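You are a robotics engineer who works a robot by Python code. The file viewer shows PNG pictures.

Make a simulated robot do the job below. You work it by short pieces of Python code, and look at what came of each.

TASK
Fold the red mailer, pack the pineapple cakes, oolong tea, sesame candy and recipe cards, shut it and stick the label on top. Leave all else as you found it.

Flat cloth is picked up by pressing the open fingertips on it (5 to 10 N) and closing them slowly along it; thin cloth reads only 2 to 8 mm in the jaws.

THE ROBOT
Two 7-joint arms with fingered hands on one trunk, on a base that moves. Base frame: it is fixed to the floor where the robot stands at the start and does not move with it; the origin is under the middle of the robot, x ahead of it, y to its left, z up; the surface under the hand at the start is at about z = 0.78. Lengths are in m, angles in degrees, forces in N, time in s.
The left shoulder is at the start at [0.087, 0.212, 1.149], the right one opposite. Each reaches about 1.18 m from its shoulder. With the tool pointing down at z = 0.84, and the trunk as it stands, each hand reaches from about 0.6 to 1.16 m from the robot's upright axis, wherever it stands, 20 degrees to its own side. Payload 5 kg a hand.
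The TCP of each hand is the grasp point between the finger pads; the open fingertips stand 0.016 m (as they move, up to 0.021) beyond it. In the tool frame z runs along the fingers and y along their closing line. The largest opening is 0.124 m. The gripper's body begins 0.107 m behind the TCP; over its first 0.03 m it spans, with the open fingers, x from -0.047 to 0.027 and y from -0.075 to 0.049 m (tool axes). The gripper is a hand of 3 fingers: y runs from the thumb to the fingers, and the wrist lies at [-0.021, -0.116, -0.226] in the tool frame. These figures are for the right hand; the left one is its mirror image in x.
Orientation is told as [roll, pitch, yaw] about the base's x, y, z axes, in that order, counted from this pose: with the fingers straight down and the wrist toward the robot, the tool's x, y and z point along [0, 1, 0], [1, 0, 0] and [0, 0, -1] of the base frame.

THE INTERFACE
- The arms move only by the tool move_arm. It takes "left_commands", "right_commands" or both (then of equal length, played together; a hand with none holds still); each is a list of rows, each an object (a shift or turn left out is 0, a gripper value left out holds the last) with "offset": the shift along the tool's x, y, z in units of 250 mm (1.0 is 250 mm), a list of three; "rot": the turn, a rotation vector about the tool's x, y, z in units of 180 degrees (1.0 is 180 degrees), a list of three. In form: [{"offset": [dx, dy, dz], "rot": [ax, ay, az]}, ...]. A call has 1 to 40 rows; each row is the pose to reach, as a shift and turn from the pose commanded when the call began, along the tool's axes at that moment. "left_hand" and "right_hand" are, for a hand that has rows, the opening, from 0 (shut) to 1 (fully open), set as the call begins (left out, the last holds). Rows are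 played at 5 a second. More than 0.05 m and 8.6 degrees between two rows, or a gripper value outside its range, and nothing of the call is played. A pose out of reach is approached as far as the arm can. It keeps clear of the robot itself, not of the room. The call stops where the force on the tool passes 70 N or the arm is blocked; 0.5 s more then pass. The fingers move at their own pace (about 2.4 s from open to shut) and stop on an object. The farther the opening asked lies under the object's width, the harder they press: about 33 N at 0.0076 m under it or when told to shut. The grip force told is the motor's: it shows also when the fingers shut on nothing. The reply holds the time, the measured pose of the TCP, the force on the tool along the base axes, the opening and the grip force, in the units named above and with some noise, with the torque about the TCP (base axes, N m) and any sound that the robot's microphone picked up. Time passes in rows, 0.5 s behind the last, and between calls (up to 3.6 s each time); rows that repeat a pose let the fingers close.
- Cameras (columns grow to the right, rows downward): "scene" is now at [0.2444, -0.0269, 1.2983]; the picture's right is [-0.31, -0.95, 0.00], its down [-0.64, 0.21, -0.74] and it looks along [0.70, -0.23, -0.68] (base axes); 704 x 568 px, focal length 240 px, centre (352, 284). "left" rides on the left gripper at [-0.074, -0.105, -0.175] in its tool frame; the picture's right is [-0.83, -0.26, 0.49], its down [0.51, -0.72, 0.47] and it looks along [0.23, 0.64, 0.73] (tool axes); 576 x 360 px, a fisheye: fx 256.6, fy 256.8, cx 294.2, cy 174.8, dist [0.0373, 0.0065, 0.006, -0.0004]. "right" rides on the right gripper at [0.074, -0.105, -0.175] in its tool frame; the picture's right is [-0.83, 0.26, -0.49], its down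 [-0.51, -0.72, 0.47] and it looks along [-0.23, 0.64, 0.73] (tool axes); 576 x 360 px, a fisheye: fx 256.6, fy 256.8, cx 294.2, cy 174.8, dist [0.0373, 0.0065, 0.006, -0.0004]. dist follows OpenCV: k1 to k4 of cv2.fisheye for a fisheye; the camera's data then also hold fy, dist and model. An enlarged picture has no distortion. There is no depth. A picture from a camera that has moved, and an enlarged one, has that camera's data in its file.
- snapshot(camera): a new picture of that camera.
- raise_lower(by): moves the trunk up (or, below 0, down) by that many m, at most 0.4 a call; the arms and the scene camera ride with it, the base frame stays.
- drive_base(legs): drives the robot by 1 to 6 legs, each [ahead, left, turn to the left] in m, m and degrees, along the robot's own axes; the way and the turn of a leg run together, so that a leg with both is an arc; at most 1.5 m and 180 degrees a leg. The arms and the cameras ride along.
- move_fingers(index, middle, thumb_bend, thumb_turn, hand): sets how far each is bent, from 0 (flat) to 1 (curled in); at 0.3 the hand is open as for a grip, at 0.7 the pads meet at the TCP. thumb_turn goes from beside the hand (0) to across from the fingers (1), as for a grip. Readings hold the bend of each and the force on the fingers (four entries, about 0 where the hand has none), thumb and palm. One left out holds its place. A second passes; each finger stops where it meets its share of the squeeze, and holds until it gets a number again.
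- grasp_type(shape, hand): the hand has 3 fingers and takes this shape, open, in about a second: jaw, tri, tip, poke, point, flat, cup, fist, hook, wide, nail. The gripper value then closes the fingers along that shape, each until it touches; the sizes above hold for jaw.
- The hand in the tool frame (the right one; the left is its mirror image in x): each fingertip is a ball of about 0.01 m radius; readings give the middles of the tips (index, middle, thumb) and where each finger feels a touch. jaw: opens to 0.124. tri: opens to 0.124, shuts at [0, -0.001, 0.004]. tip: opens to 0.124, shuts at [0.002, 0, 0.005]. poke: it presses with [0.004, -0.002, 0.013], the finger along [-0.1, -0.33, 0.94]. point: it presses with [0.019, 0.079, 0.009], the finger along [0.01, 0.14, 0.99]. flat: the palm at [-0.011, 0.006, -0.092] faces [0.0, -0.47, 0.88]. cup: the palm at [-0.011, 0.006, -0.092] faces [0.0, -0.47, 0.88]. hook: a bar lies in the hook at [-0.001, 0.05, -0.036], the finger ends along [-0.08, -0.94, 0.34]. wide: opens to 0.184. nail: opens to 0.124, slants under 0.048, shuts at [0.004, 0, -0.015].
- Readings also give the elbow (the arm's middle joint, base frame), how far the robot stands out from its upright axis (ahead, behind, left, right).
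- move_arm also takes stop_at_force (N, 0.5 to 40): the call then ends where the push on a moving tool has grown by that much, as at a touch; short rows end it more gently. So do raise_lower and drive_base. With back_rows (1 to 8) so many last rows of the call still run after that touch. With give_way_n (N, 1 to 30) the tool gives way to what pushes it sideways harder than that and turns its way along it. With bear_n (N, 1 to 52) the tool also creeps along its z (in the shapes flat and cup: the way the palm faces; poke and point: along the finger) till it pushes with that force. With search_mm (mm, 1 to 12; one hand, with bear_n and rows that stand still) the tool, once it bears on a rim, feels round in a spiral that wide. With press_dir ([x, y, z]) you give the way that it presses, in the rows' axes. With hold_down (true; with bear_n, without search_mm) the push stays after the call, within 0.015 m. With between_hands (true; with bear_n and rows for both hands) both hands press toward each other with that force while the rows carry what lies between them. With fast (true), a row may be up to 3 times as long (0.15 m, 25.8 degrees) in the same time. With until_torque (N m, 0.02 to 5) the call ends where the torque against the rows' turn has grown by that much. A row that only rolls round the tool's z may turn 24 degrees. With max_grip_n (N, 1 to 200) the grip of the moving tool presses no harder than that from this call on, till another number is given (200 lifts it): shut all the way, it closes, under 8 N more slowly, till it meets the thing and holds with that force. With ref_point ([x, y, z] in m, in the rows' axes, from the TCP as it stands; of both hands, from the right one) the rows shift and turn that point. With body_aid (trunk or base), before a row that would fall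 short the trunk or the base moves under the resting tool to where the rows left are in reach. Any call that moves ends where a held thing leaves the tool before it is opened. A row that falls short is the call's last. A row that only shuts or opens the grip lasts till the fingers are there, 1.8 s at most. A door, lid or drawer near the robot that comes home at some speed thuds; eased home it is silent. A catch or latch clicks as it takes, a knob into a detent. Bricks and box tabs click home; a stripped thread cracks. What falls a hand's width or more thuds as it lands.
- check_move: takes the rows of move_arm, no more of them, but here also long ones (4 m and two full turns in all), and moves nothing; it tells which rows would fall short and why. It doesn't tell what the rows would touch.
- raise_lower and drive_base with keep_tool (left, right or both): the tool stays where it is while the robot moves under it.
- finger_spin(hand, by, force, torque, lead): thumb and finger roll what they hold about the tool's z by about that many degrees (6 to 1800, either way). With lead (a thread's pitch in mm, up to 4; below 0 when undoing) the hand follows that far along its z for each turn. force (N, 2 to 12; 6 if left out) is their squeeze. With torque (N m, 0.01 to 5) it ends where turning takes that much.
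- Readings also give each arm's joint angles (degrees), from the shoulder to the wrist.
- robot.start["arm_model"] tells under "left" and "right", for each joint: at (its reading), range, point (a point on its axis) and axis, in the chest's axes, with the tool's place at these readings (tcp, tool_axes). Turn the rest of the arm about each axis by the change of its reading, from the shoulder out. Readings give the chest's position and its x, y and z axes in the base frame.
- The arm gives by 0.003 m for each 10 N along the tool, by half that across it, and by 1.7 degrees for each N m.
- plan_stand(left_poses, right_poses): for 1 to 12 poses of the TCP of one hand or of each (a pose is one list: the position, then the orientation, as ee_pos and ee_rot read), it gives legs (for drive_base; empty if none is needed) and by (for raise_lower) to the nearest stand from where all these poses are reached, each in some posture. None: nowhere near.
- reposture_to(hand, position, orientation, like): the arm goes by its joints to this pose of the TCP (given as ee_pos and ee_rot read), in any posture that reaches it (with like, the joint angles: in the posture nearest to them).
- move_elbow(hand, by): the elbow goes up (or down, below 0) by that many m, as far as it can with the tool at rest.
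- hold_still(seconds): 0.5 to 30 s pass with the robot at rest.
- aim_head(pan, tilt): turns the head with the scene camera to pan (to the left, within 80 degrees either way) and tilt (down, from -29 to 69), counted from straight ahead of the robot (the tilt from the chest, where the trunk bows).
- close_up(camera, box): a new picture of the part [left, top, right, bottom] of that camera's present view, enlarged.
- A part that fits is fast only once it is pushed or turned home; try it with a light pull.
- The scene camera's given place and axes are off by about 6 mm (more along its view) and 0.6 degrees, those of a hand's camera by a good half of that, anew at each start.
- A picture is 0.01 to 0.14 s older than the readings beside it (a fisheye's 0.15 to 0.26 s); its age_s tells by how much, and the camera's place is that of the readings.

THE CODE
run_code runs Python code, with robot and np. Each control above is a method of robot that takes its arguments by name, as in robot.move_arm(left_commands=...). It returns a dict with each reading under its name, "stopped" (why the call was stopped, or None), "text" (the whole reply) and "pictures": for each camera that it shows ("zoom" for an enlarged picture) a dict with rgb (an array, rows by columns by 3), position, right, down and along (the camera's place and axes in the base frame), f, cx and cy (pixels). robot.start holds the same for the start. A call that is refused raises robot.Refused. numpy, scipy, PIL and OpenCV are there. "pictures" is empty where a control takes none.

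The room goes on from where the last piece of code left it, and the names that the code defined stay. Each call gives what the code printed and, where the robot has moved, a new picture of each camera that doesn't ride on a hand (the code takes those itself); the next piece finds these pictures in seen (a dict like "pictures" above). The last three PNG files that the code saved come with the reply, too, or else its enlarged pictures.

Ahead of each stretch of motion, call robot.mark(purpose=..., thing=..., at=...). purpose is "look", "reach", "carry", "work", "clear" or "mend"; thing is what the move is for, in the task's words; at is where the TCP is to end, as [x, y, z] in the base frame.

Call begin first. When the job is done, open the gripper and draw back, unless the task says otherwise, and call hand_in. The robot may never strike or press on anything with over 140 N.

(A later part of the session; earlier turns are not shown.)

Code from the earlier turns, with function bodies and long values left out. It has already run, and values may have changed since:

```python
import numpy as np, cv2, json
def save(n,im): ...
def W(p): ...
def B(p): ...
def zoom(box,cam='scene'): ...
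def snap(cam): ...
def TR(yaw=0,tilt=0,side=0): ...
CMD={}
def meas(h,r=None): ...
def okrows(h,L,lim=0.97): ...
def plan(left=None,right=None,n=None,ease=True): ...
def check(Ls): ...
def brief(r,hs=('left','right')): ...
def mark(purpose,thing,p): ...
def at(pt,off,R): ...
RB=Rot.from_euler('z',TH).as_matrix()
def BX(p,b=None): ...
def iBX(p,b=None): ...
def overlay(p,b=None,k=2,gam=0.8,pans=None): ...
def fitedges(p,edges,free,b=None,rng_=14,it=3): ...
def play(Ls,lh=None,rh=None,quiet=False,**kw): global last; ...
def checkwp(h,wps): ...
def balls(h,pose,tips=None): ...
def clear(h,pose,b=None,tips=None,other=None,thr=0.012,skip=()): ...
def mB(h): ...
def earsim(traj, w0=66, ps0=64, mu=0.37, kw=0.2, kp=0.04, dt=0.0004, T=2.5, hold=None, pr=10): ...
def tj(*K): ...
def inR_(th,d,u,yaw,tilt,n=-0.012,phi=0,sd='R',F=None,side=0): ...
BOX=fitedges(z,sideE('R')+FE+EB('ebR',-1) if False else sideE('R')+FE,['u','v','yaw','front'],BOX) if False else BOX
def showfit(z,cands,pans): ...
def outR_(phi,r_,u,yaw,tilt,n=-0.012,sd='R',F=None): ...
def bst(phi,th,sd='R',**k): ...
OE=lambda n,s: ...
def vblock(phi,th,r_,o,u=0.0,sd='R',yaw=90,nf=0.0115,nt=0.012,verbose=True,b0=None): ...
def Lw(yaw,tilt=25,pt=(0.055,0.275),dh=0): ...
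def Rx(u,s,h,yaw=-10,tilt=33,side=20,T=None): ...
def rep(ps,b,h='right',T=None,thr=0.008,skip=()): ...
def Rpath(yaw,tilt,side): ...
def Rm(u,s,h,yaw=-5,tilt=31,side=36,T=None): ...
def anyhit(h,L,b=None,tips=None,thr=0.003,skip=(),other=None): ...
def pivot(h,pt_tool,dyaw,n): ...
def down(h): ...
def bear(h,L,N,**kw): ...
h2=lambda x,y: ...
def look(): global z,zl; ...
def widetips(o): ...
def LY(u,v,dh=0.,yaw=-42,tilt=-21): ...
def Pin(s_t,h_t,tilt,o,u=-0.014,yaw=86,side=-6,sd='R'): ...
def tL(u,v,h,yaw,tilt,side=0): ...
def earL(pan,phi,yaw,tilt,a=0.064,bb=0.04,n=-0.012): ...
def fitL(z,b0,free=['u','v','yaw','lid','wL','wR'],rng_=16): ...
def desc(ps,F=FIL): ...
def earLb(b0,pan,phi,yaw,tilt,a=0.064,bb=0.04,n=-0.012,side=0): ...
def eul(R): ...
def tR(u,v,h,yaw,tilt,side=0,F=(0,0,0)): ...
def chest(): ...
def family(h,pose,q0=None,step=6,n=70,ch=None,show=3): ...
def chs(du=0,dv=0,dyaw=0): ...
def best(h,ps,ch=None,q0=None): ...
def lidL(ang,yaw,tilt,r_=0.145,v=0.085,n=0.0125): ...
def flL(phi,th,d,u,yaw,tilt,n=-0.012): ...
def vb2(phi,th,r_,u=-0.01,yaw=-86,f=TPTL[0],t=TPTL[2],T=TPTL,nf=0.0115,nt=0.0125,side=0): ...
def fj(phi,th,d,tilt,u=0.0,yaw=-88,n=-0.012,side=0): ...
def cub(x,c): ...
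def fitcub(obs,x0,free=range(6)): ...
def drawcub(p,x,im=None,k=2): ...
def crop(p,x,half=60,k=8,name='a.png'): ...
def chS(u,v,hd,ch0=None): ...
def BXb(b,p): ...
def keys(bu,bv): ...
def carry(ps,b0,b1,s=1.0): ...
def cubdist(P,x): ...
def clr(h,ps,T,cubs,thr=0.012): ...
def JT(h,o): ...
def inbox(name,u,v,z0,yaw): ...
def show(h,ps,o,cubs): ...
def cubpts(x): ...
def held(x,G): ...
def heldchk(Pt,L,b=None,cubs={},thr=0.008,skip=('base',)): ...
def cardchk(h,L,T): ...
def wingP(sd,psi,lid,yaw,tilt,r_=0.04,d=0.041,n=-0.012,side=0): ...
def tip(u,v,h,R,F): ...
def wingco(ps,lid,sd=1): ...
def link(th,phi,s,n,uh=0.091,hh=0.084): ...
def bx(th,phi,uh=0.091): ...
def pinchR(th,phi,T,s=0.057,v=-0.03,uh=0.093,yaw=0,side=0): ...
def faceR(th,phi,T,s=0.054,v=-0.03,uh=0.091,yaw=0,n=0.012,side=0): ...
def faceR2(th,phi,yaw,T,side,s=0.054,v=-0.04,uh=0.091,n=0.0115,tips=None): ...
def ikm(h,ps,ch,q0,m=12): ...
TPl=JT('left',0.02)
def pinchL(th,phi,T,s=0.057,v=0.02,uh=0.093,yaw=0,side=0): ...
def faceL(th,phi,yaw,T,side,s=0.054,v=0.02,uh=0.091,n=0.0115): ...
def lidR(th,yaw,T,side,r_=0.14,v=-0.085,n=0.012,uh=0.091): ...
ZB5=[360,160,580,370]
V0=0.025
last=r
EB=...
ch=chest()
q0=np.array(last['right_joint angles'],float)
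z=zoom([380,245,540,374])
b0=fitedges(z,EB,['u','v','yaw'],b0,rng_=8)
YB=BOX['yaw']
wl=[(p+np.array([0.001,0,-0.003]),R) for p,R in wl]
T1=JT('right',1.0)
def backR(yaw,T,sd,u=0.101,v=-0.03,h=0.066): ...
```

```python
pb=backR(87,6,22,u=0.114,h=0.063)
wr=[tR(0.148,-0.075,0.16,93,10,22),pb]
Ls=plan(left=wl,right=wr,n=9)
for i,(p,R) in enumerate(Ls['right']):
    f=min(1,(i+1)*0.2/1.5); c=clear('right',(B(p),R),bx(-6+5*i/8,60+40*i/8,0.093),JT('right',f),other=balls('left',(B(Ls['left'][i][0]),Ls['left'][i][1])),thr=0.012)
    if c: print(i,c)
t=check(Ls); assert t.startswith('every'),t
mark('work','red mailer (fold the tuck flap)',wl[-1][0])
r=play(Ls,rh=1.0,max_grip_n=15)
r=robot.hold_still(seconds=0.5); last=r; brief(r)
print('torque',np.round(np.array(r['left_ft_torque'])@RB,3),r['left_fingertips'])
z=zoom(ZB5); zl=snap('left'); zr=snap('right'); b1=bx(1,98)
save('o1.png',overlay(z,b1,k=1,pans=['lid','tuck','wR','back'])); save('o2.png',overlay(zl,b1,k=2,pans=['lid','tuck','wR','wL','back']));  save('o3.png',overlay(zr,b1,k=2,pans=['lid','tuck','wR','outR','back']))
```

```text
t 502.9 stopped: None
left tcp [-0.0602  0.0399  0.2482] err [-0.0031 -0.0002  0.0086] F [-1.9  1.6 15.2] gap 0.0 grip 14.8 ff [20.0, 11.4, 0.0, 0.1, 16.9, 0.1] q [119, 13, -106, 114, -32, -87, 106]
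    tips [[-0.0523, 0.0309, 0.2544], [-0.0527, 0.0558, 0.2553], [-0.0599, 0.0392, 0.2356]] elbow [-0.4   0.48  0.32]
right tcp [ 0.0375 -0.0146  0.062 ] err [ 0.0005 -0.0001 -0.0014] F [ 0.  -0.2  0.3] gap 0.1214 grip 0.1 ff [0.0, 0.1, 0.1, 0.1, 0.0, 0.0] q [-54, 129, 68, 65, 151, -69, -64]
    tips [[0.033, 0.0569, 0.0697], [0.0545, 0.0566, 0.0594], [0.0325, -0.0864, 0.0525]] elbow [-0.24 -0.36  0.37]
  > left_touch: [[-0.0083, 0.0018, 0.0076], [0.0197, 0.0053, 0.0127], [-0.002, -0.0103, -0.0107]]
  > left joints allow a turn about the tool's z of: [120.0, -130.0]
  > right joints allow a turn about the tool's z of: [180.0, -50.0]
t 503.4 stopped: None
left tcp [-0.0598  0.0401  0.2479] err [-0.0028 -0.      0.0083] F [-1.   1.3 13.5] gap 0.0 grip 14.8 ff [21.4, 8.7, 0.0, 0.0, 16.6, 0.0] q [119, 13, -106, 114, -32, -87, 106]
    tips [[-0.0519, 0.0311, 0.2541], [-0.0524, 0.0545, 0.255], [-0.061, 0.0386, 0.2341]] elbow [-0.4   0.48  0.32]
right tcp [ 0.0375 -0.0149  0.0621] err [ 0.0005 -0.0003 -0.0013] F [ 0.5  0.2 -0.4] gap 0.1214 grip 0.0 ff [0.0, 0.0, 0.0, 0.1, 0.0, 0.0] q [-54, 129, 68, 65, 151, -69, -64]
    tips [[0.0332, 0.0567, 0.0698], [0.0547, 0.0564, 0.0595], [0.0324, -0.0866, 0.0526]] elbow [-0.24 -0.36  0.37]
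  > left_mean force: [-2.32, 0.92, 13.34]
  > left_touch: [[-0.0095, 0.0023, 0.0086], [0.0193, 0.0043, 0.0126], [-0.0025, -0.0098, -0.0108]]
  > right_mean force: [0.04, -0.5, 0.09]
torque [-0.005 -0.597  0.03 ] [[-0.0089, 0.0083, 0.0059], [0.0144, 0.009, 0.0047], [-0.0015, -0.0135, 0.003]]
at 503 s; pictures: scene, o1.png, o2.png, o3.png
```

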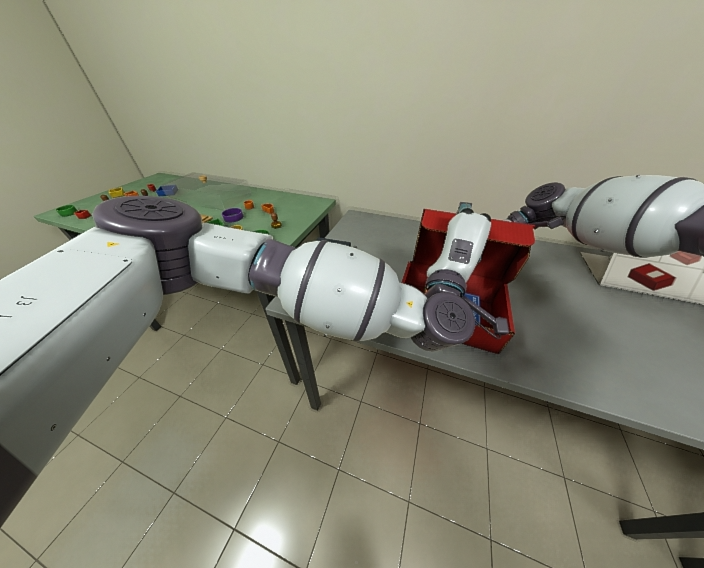

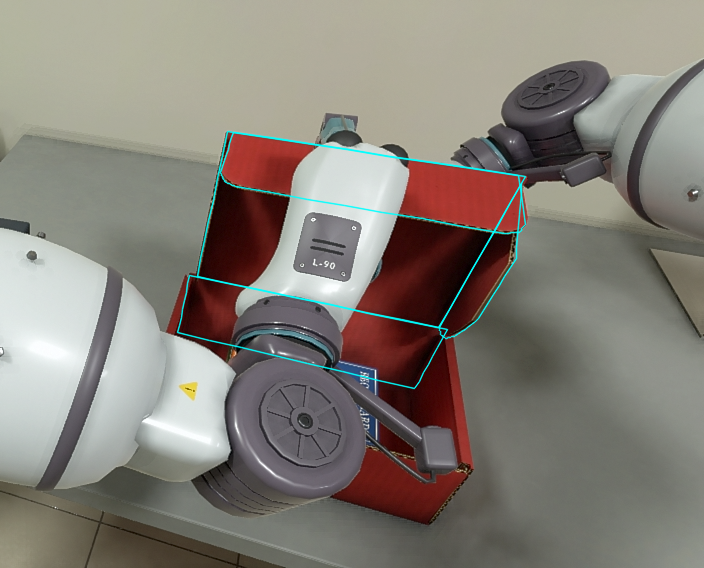

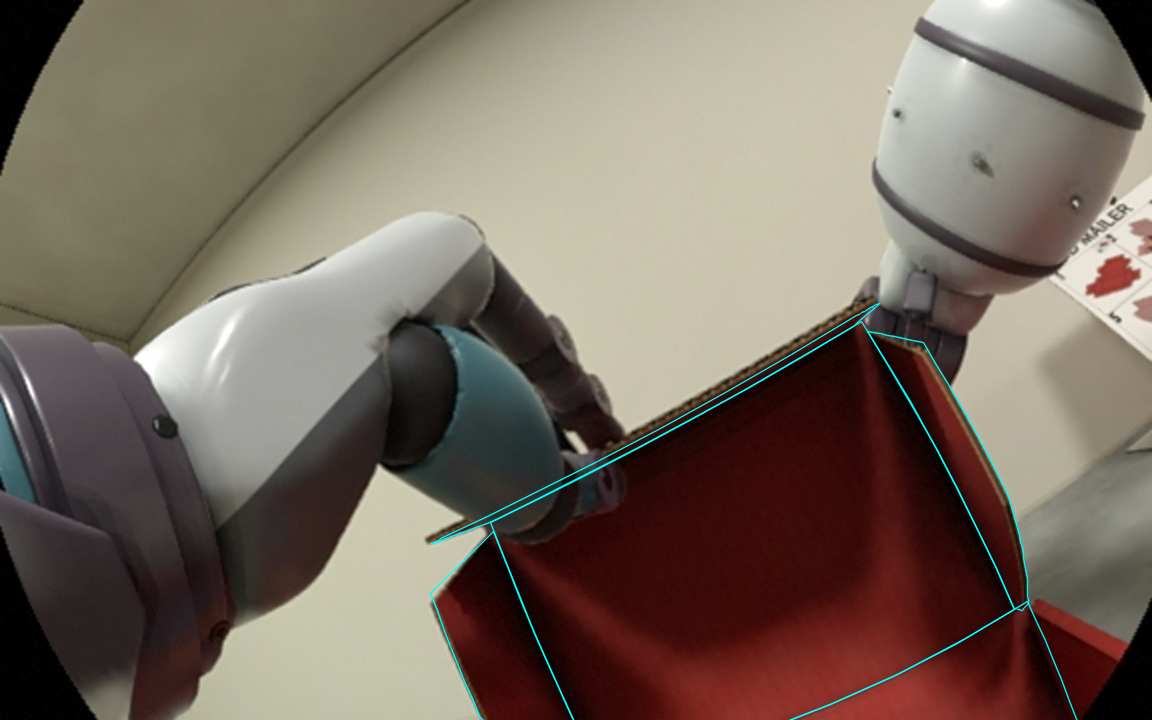

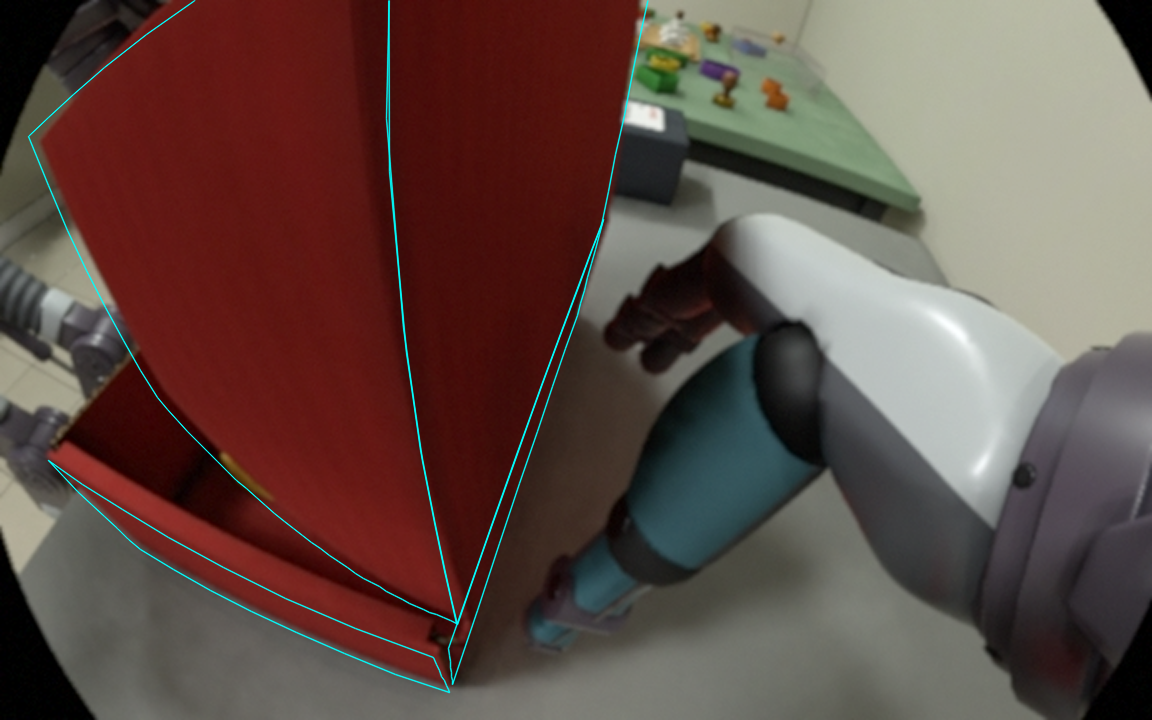

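```python
mark('work','red mailer (hold the tuck flap in with the fingertips)',B(CMD['left'][0]))
r=robot.move_fingers(thumb_bend=0.3,hand='left'); last=r; brief(r,['left'])
print('torque',np.round(np.array(r['left_ft_torque'])@RB,3),r['left_fingertips'],r['left_bend'])
z=zoom(ZB5); zl=snap('left'); 
ET=[('tuck',(0.415,-0.04),(0.415,-0.1)),('tuck',(0.415,0.07),(0.415,0.1)),('tuck',(0.345,-0.115),(0.4,-0.115)),('lid',(0.3395,-0.02),(0.3395,-0.11)),('lid',(0.3395,0.11),(0.3395,0.05)),('wR',(0.243,-0.193),(0.306,-0.193)),('wR',(0.2,-0.167),(0.22,-0.181))]
b1=fitedges(z,ET[2:],['lid','tuck'],dict(bx(1,100),wR=95),rng_=10)
save('o1.png',overlay(z,b1,k=2,pans=['lid','tuck','wR','back'])); save('o2.png',overlay(zl,b1,k=2,pans=['lid','tuck','wR','wL','back']))
```

```text
t 504.6 stopped: None
left tcp [-0.0592  0.0397  0.2424] err [-0.0022 -0.0005  0.0028] F [-0.1 -0.7  3.5] gap 0.0566 grip 2.3 ff [1.9, 1.7, 0.0, 0.1, 0.0, 0.1] q [119, 13, -106, 114, -31, -87, 106]
    tips [[-0.0508, 0.031, 0.2498], [-0.051, 0.0543, 0.2499], [-0.0745, 0.0453, 0.184]] elbow [-0.4   0.48  0.32]
  > left_mean force: [-1.42, 0.61, 5.88]
  > left_touch: [[-0.0093, 0.0032, 0.0115], [0.0194, 0.0056, 0.0141], -]
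  > right_mean force: [-0.01, 0.18, 0.14]
torque [ 0.039 -0.01   0.02 ] [[-0.0086, 0.0097, 0.0057], [0.0147, 0.0098, 0.0051], [0.0057, -0.0602, 0.0043]] [0.68, 0.69, 0.34, 1.0]
{'lid': 3.2243, 'tuck': 100.4908} 43 of 45 med px 0.45
at 505 s; pictures: scene, o1.png, o2.png
```

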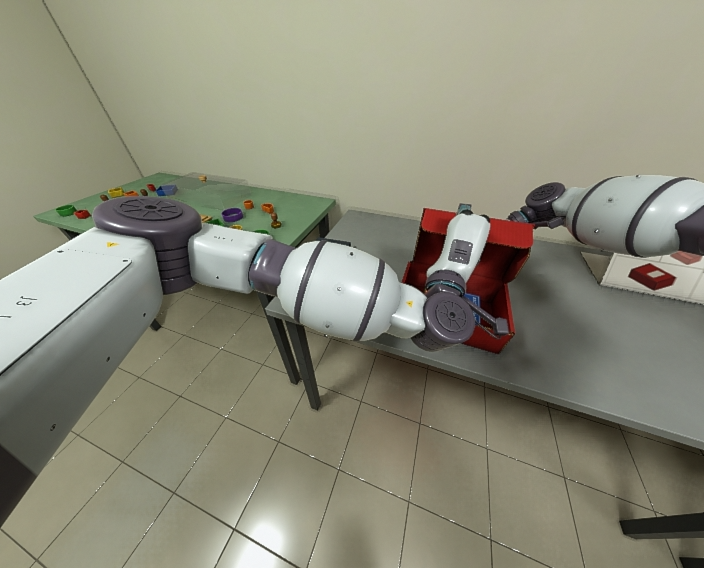

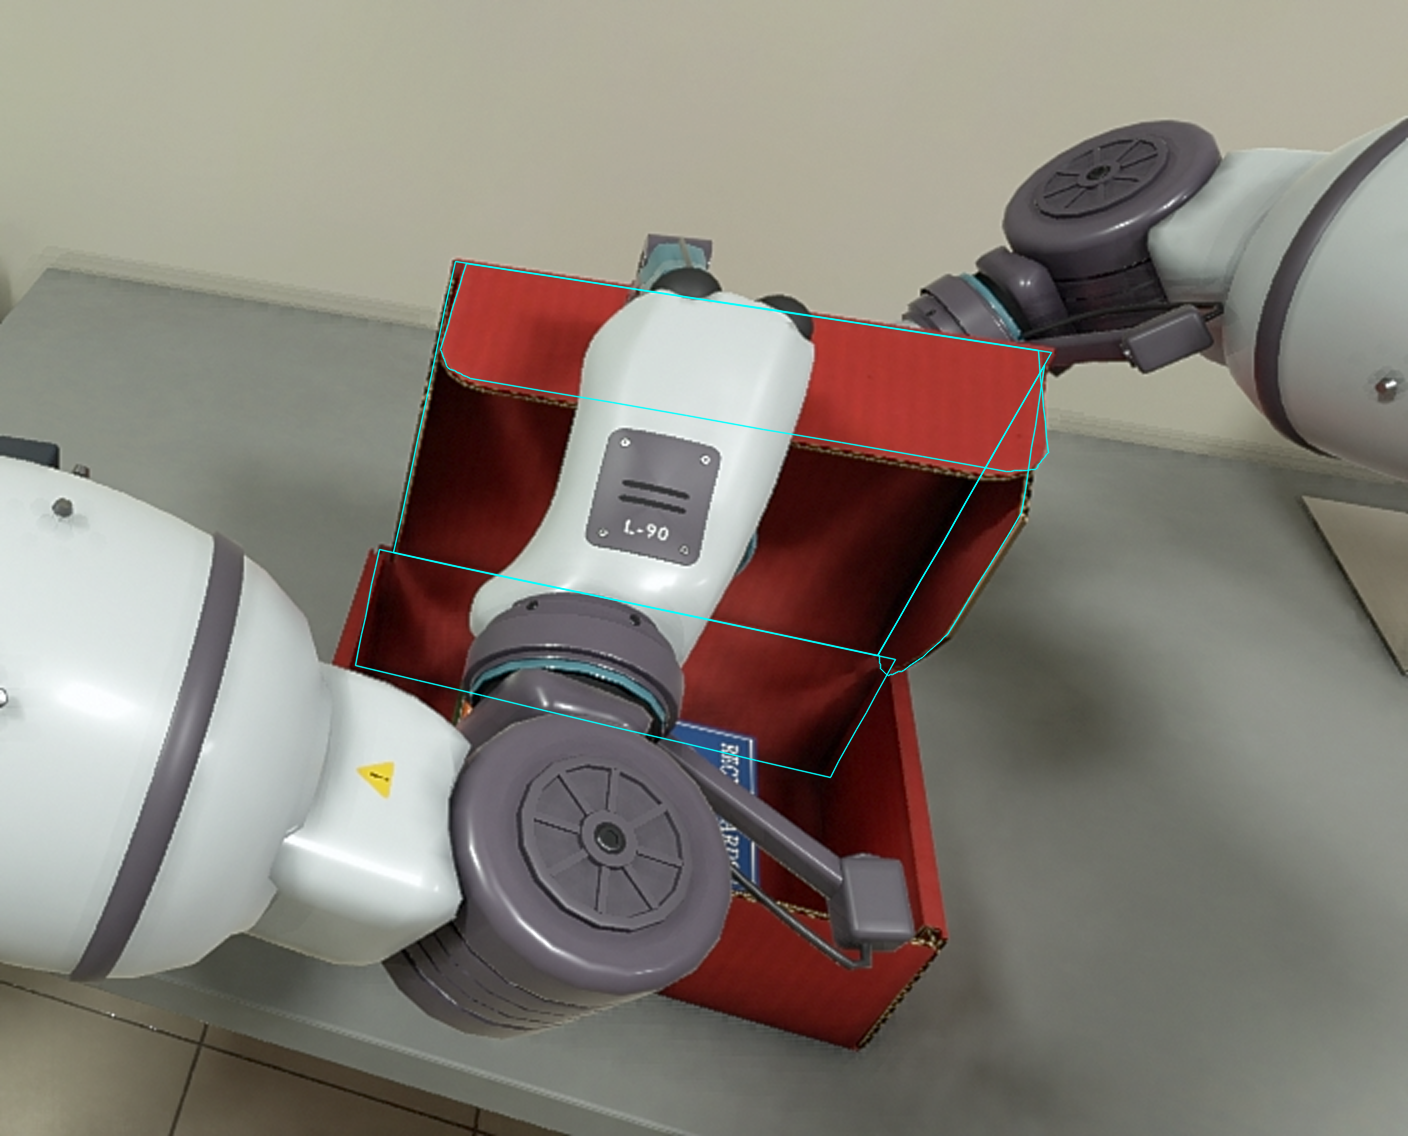

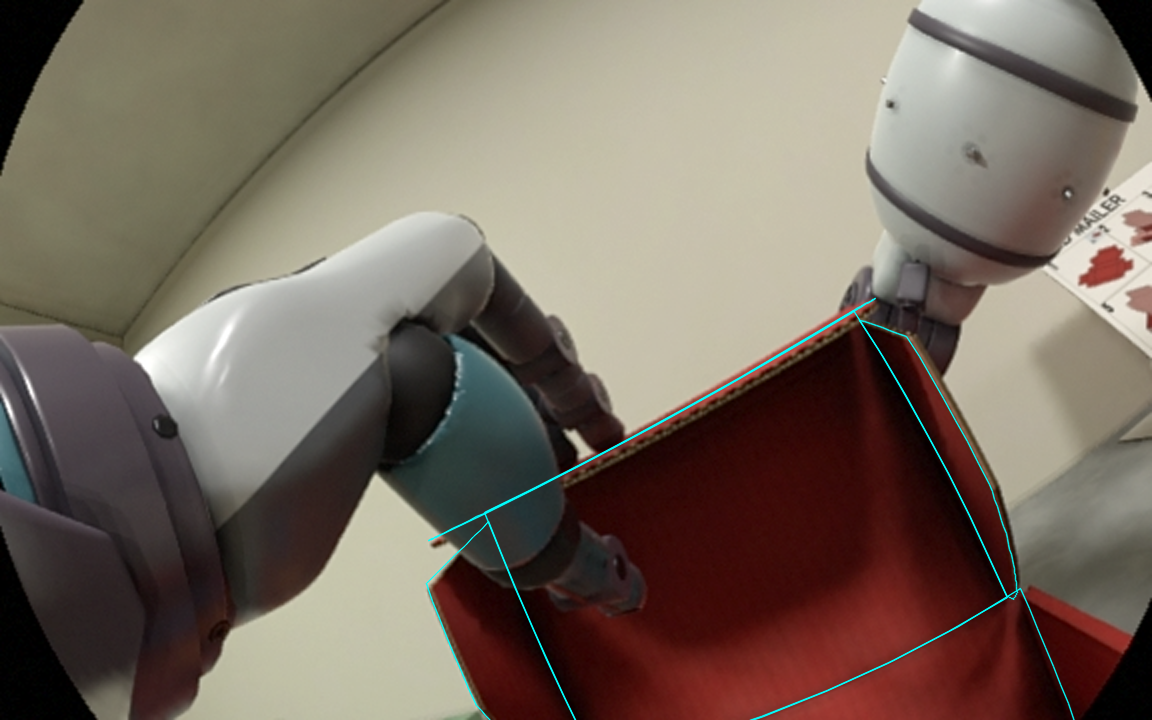

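```python
FB=np.array([0.003,0.0098,0.0054])   # middle between the two left fingertips
def arcL(beta,T,rho=0.1735,uh=0.093,v=0.025):
    b_=np.radians(beta); return tR(uh-rho*np.sin(b_),v,0.084+rho*np.cos(b_),0,T,0,FB)
print(desc((B(CMD['left'][0]),CMD['left'][1]),FB))
AR=[(27,68),(40,63),(55,57),(71,52)]
wl=[arcL(*a) for a in AR]
pb2=backR(87.5,5,21,u=0.0985,h=0.071)
print(np.round([iBX(pb2[0]+RB.T@pb2[1]@np.array(t)) for t in last['right_fingertips']],4), clear('right',pb2,bx(5,100,0.093),None,thr=0.012))
Ll=plan(left=wl,n=14)['left']; Lr=plan(right=[pb2],n=3,ease=False)['right']; Lr=Lr+[Lr[-1]]*(len(Ll)-3)
Ls={'left':Ll,'right':Lr}
TOl2=np.array(last['left_fingertips']); TOl2[2]=[0,-0.0715,0.0015]
for i,(p,R) in enumerate(Ll):
    ps=(B(p),R); q=desc(ps,FB); beta=np.degrees(np.arctan2(0.093-q[0],q[2]-0.084))
    print(i,q,round(beta),clear('left',ps,bx(beta-16+6*i/13,102,0.093),TOl2,thr=0.015))
t=check(Ls); print(t.split('\n')[0])
```

```text
[0.037 0.026 0.247]
[[ 0.1021  0.0411  0.0778]
 [ 0.1238  0.041   0.0679]
 [ 0.1045 -0.1025  0.0635]] indextip-back -3, thumbtip-back 0, thumb-back 4, index-back 8, indextip-lid -1, index-lid 4, thumb-lid 4, thumbtip-lid 5
0 [0.031 0.026 0.245] 21 indextip-tuck -5, middletip-tuck -4, index-tuck 12
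1 [0.02  0.025 0.241] 25 indextip-tuck -4, middletip-tuck -4, index-tuck 14
2 [0.009 0.025 0.236] 29 indextip-tuck -4, middletip-tuck -3
3 [-0.001  0.025  0.23 ] 33 indextip-tuck -4, middletip-tuck -3
4 [-0.011  0.025  0.223] 37 indextip-tuck -4, middletip-tuck -3
5 [-0.02   0.025  0.215] 41 indextip-tuck -4, middletip-tuck -3
6 [-0.029  0.025  0.207] 45 indextip-tuck -3, middletip-tuck -3
7 [-0.038  0.025  0.198] 49 indextip-tuck -3, middletip-tuck -3
8 [-0.045  0.025  0.189] 53 indextip-tuck -3, middletip-tuck -3, middle-tuck 15
9 [-0.052  0.025  0.179] 57 indextip-tuck -3, middletip-tuck -3, middle-tuck 13
10 [-0.058  0.025  0.169] 61 thumbtip-front 14, indextip-tuck -3, middletip-tuck -3, middle-tuck 12
11 [-0.064  0.025  0.158] 65 thumbtip-front 13, indextip-tuck -3, middletip-tuck -3, middle-tuck 11, index-tuck 14
12 [-0.069  0.025  0.146] 69 middle-lid 14, middletip-lid 14, indextip-tuck -3, middletip-tuck -3, middle-tuck 9, index-tuck 13
13 [-0.071  0.025  0.14 ] 71 middle-lid 12, middletip-lid 12, indextip-tuck -3, middletip-tuck -3, middle-tuck 8, index-tuck 13
every row is in reach
at 505 s; pictures: scene
```

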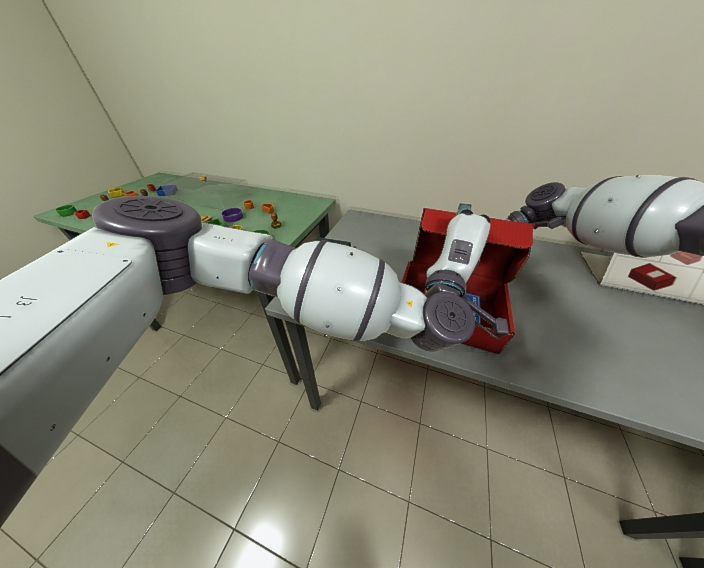

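```python
pb2=backR(87.5,5,21,u=0.100,h=0.071)
Ll=plan(left=[arcL(27,68),arcL(38,63.5),arcL(50,59)],n=9)['left']; Lr=plan(right=[pb2],n=3,ease=False)['right']; Lr=Lr+[Lr[-1]]*(len(Ll)-3)
mark('work','red mailer (shut the lid)',arcL(71,52)[0])
r=play({'left':Ll,'right':Lr})
def st(r):
    pl,Rl=meas('left'); q=desc((B(pl),Rl),np.mean(r['left_fingertips'][:2],0)); pr,Rr=meas('right')
    print('L ball',q,'R tips',[desc((B(pr),Rr),np.array(t)).tolist() for t in r['right_fingertips']])
st(r)
z=zoom(ZB5); zl=snap('left'); zr=snap('right'); b1=bx(36,103,0.093)
save('o1.png',overlay(z,b1,k=2,pans=['lid','tuck','front'])); save('o2.png',overlay(zl,b1,k=2,pans=['lid','tuck','wR','wL','front']));  save('o3.png',overlay(zr,b1,k=2,pans=['lid','tuck','wR','outR','back']))
```

```text
t 507.6 stopped: None
left tcp [-0.1382  0.04    0.1935] err [-0.0027 -0.0001  0.0036] F [-1.9  0.4  3.3] gap 0.0687 grip 1.6 ff [0.1, 3.6, 0.0, 0.1, 0.0, 0.1] q [117, 15, -106, 125, -22, -92, 101]
    tips [[-0.1274, 0.0309, 0.1992], [-0.1248, 0.054, 0.2032], [-0.1721, 0.0484, 0.1314]] elbow [-0.41  0.5   0.3 ]
right tcp [ 0.024  -0.0141  0.0722] err [0.001  0.0002 0.0006] F [ 1.  -0.   0.5] gap 0.1214 grip 0.0 ff [0.3, 0.1, 0.0, 0.0, 0.0, 0.0] q [-51, 128, 67, 70, 149, -67, -62]
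    tips [[0.0191, 0.0575, 0.0785], [0.0408, 0.0571, 0.0686], [0.0194, -0.0861, 0.064]] elbow [-0.25 -0.38  0.38]
  > left_touch: [-, [0.0129, 0.0128, 0.0174], -]
  > right_touch: [[0.0161, 0.0709, 0.0064], -, -]
  > left joints allow a turn about the tool's z of: [120.0, -110.0]
  > right joints allow a turn about the tool's z of: [190.0, -60.0]
L ball [-0.04   0.024  0.201] R tips [[0.105, 0.041, 0.079], [0.127, 0.041, 0.069], [0.107, -0.102, 0.064]]
at 508 s; pictures: scene, o1.png, o2.png, o3.png
```

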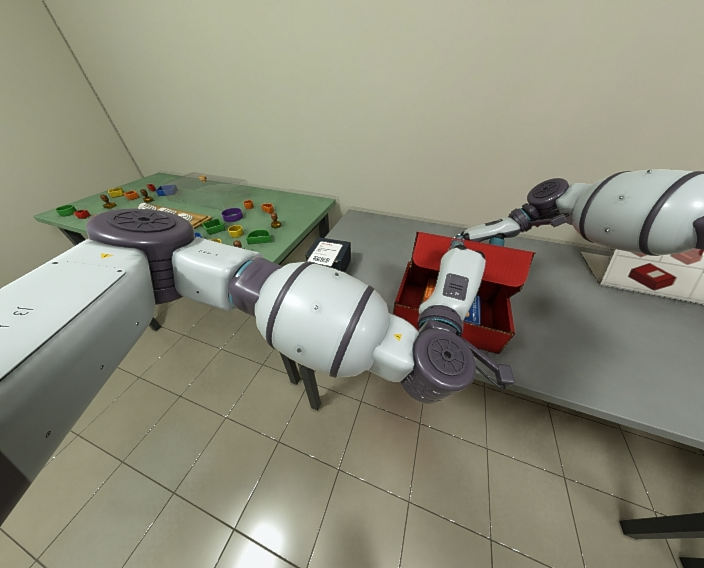

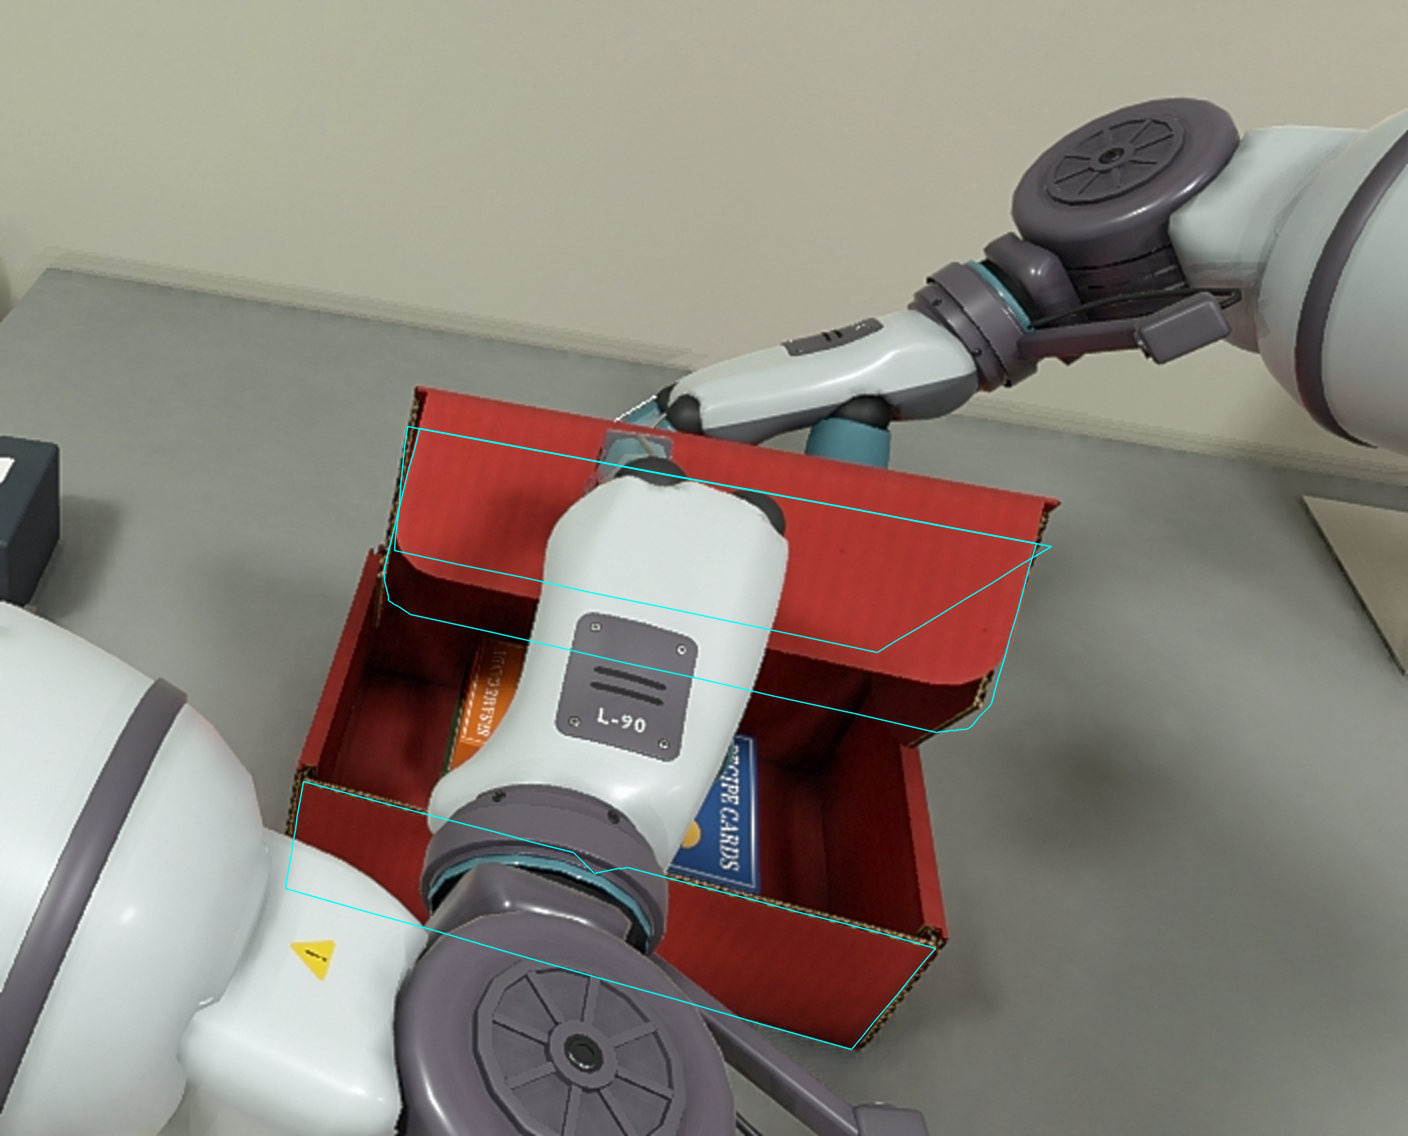

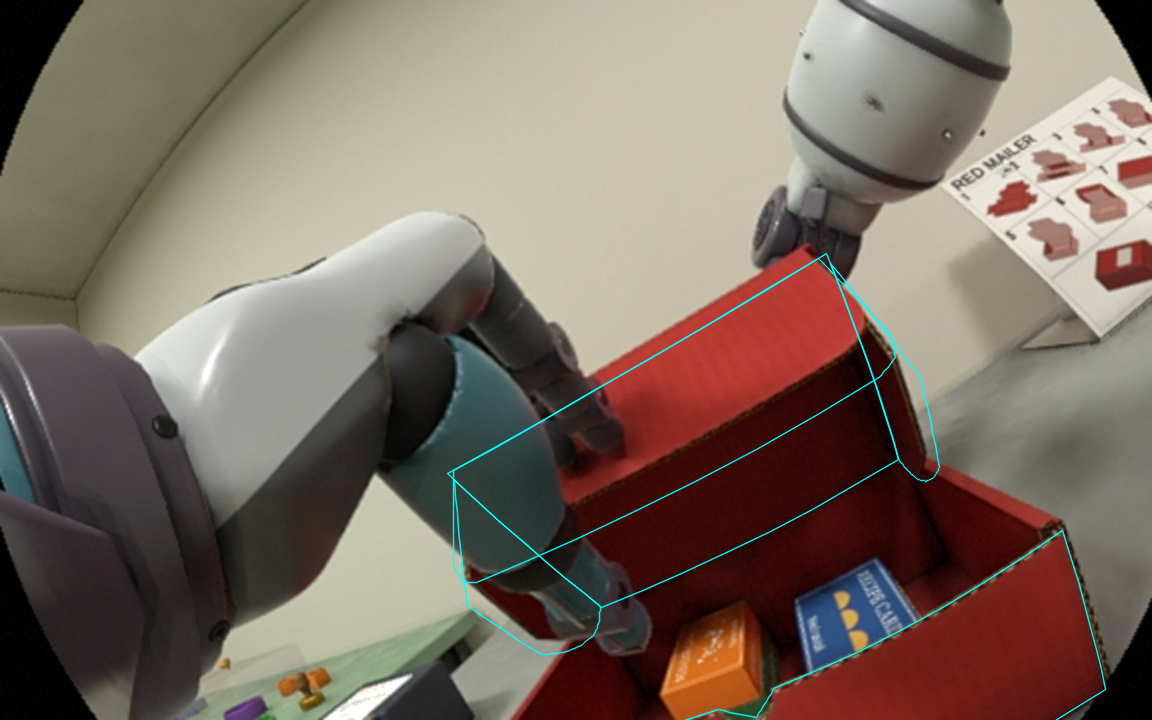

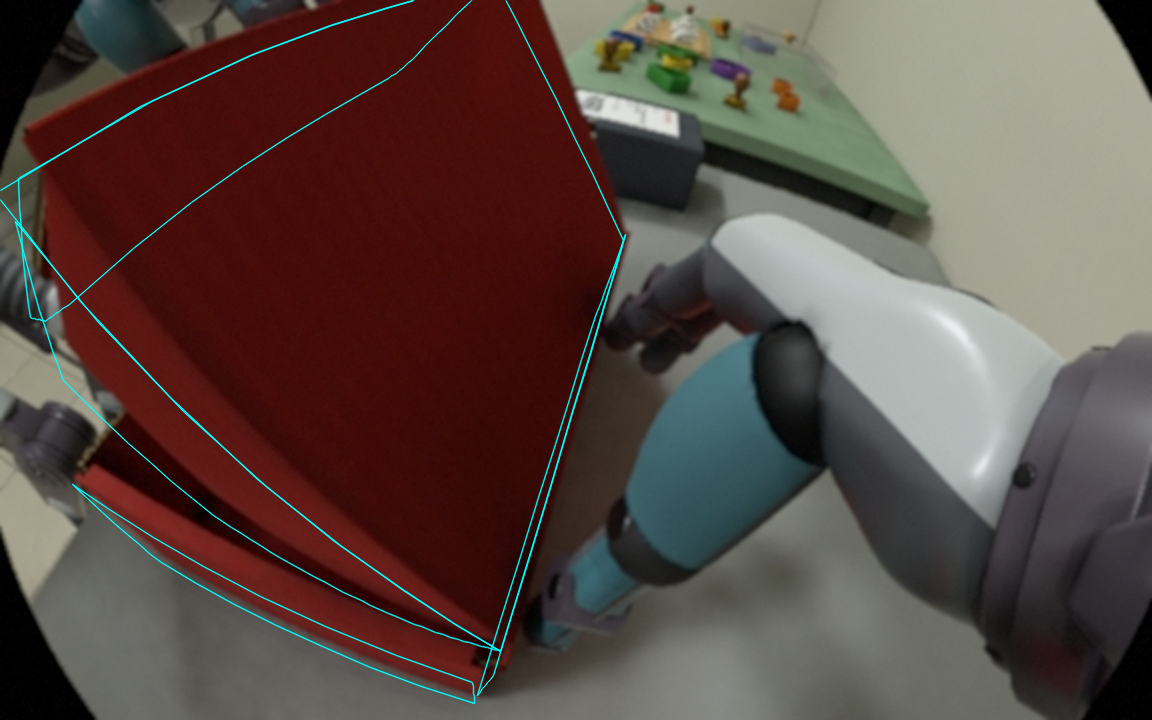

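```python
z=zoom(ZB5)
ET2=[('tuck',(0.345,-0.115),(0.4,-0.115)),('lid',(0.3395,-0.02),(0.3395,-0.11)),('lid',(0.3395,0.11),(0.3395,0.05))]
b1=fitedges(z,ET2,['lid'],bx(29,103,0.093),rng_=12); print(b1['back'],b1['lid']+b1['back']-90)
za=zoom([485,255,530,300]); zb=zoom([400,235,445,280])
g_=lambda p,gm=0.6: np.clip((p['rgb']/255.)**gm*255,0,255).astype(np.uint8)
save('o1.png',np.hstack([g_(zb),g_(za)]))
zc=zoom([400,150,540,290],'left'); zd=zoom([220,260,340,360],'left')
save('o2.png',np.hstack([cv2.resize(g_(zd),(680,568)),cv2.resize(g_(zc),(568,568))]))
save('o3.png',overlay(z,b1,k=1,pans=['lid','tuck','front','wR','wL']))
```

```text
{'lid': 33.6688} 27 of 27 med px 0.02
86.17744627072565 29.846253582742662
at 508 s; pictures: o1.png, o2.png, o3.png
```

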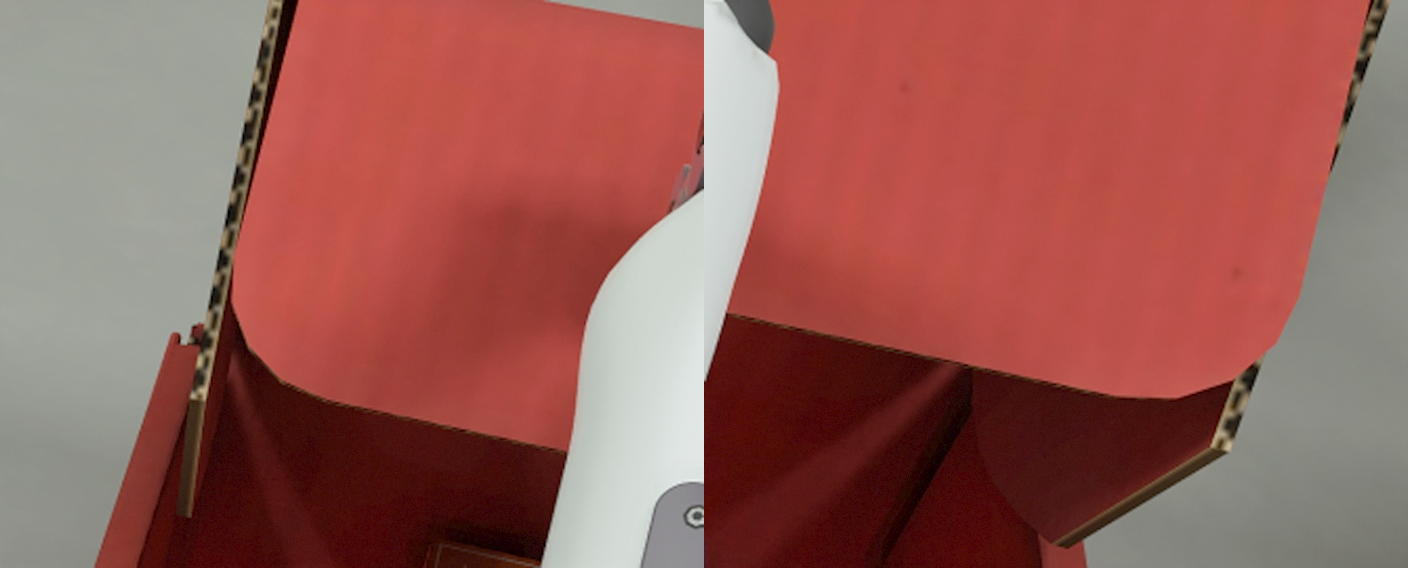

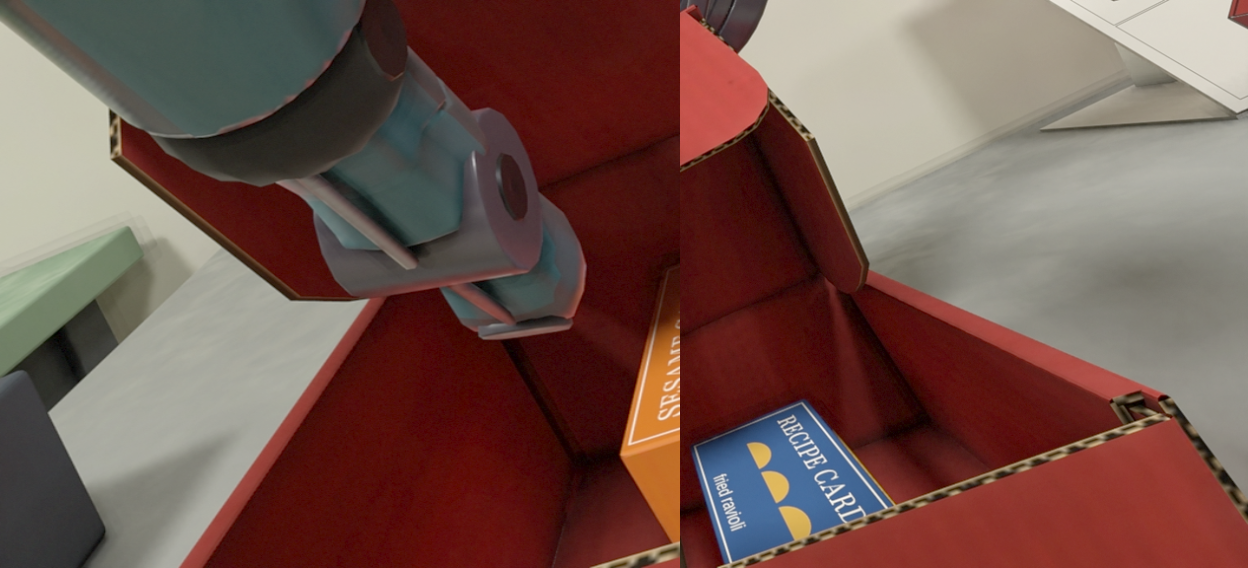

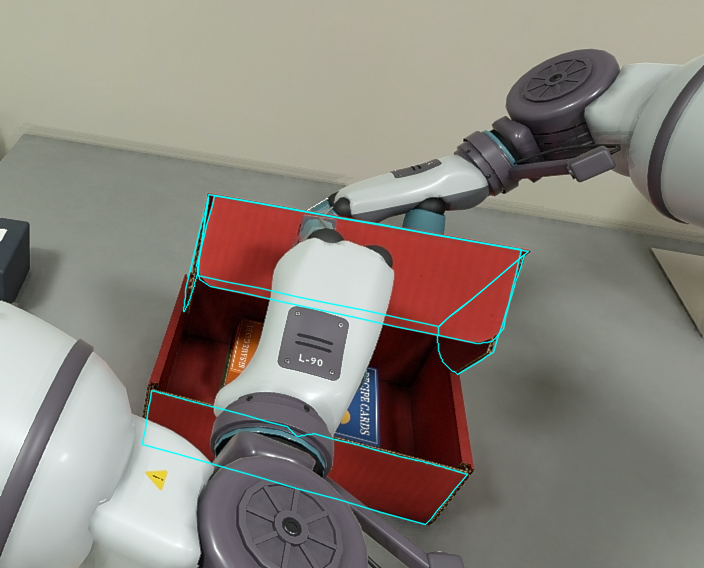

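```python
FRI=np.array([0.0087,0,0.0035])
def lidR2(th,sd,r_=0.07,n=0.012,T=0,v=-0.028,uh=0.093,yaw=88):
    t=np.radians(th); q=np.array([uh,0.084])+r_*np.array([-np.sin(t),np.cos(t)])+n*np.array([np.cos(t),np.sin(t)])
    return tR(q[0],v,q[1],yaw,T,sd,FRI)
wr0=[tR(0.106,-0.029,0.100,88,3,20,FRI),tR(0.092,-0.028,0.135,88,1,19,FRI),lidR2(31,18)]
Lr0=plan(right=wr0,n=5)['right']
bs=np.linspace(50,75,9)[1:]; Ts=np.interp(bs,[50,75],[59,52])
Ll1=[(W(p),R) for p,R in [arcL(b_,T) for b_,T in zip(bs,Ts)]]
Lr1=[(W(p),R) for p,R in [lidR2(b_-16.5,np.interp(b_,[50,75],[18,10])) for b_ in bs]]
Ls={'left':[CMD['left']]*len(Lr0)+Ll1,'right':Lr0+Lr1}
print(okrows('left',Ls['left']),okrows('right',Ls['right']))
ths=[30]*len(Lr0)+list(bs-16.5)
for i,(p,R) in enumerate(Ls['right']):
    pl=(B(Ls['left'][i][0]),Ls['left'][i][1])
    print(i,clear('right',(B(p),R),bx(ths[i],103,0.093),None,other=balls('left',pl),thr=0.008),'| L',clear('left',pl,bx(ths[i],103,0.093),None,thr=0.008))
t=check(Ls); print(t.split('\n')[0])
```

```text
True True
0 indextip-back 3, thumbtip-back 5, indextip-lid 3, thumbtip-lid 7 | L indextip-tuck -5, middletip-tuck -3
1  | L indextip-tuck -5, middletip-tuck -3
2  | L indextip-tuck -5, middletip-tuck -3
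3  | L indextip-tuck -5, middletip-tuck -3
4 indextip-lid 1, thumbtip-lid 3 | L indextip-tuck -5, middletip-tuck -3
5 indextip-lid 2, thumbtip-lid 4 | L indextip-tuck -4, middletip-tuck -3
6 indextip-lid 2, thumbtip-lid 4 | L indextip-tuck -4, middletip-tuck -3
7 indextip-lid 2, thumbtip-lid 4 | L indextip-tuck -4, middletip-tuck -4
8 indextip-lid 2, thumbtip-lid 3 | L middletip-tuck -4, indextip-tuck -4
9 indextip-lid 2, thumbtip-lid 3 | L middletip-tuck -4, indextip-tuck -4
10 indextip-lid 1, thumbtip-lid 3 | L middletip-tuck -5, indextip-tuck -4
11 indextip-lid 1, thumbtip-lid 3 | L middletip-tuck -5, indextip-tuck -4, middle-tuck 8
12 indextip-lid 1, thumbtip-lid 3 | L middletip-tuck -5, indextip-tuck -4, middle-tuck 6
every row is in reach
at 508 s; pictures: scene
```

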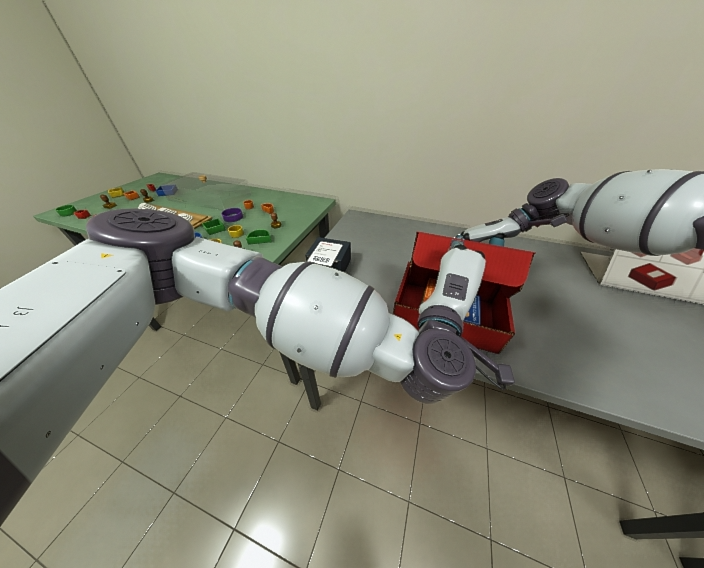

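```python
Lr0=plan(right=wr0[:2]+[lidR2(31,18,n=0.010)],n=5)['right']
Lr1=[(W(p),R) for p,R in [lidR2(b_-17,np.interp(b_,[50,75],[18,10]),n=0.009) for b_ in bs]]
Ls={'left':[CMD['left']]*len(Lr0)+Ll1,'right':Lr0+Lr1}
mark('work','red mailer (shut the lid)',B(Ll1[-1][0]))
r=play(Ls); st(r)
z=zoom(ZB5); zl=snap('left'); zr=snap('right'); b1=bx(59,103,0.093)
save('o1.png',overlay(z,b1,k=2,pans=['lid','tuck','front'])); save('o2.png',overlay(zl,b1,k=2,pans=['lid','tuck','wR','wL','front']));  save('o3.png',overlay(zr,b1,k=2,pans=['lid','tuck','wR','outR','back']))
```

```text
t 510.7 stopped: None
left tcp [-0.1736  0.0398  0.1267] err [-0.0028 -0.0008  0.0022] F [-2.5 -0.7  1. ] gap 0.0673 grip 1.6 ff [1.1, 2.3, 0.1, 0.0, 0.0, 0.1] q [113, 15, -109, 127, -20, -94, 101]
    tips [[-0.163, 0.0309, 0.1299], [-0.1609, 0.0549, 0.1321], [-0.2153, 0.0481, 0.0695]] elbow [-0.42  0.5   0.27]
right tcp [-0.0382 -0.0097  0.1318] err [0.0008 0.0017 0.0011] F [2.1 1.  2.2] gap 0.1212 grip 0.0 ff [3.5, 0.0, 0.0, 0.0, 0.0, 0.0] q [-38, 119, 62, 93, 134, -57, -49]
    tips [[-0.0447, 0.0544, 0.1292], [-0.0202, 0.061, 0.1249], [-0.042, -0.0821, 0.1293]] elbow [-0.29 -0.43  0.44]
  > left_touch: [[-0.0081, 0.0143, 0.0172], [0.0135, 0.0149, 0.0169], -]
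  > right_touch: [[0.0138, 0.0708, 0.0135], -, -]
  > left joints allow a turn about the tool's z of: [130.0, -110.0]
  > right joints allow a turn about the tool's z of: [200.0, -130.0]
L ball [-0.076  0.024  0.131] R tips [[0.041, 0.037, 0.129], [0.065, 0.044, 0.125], [0.045, -0.099, 0.129]]
at 511 s; pictures: scene, o1.png, o2.png, o3.png
```

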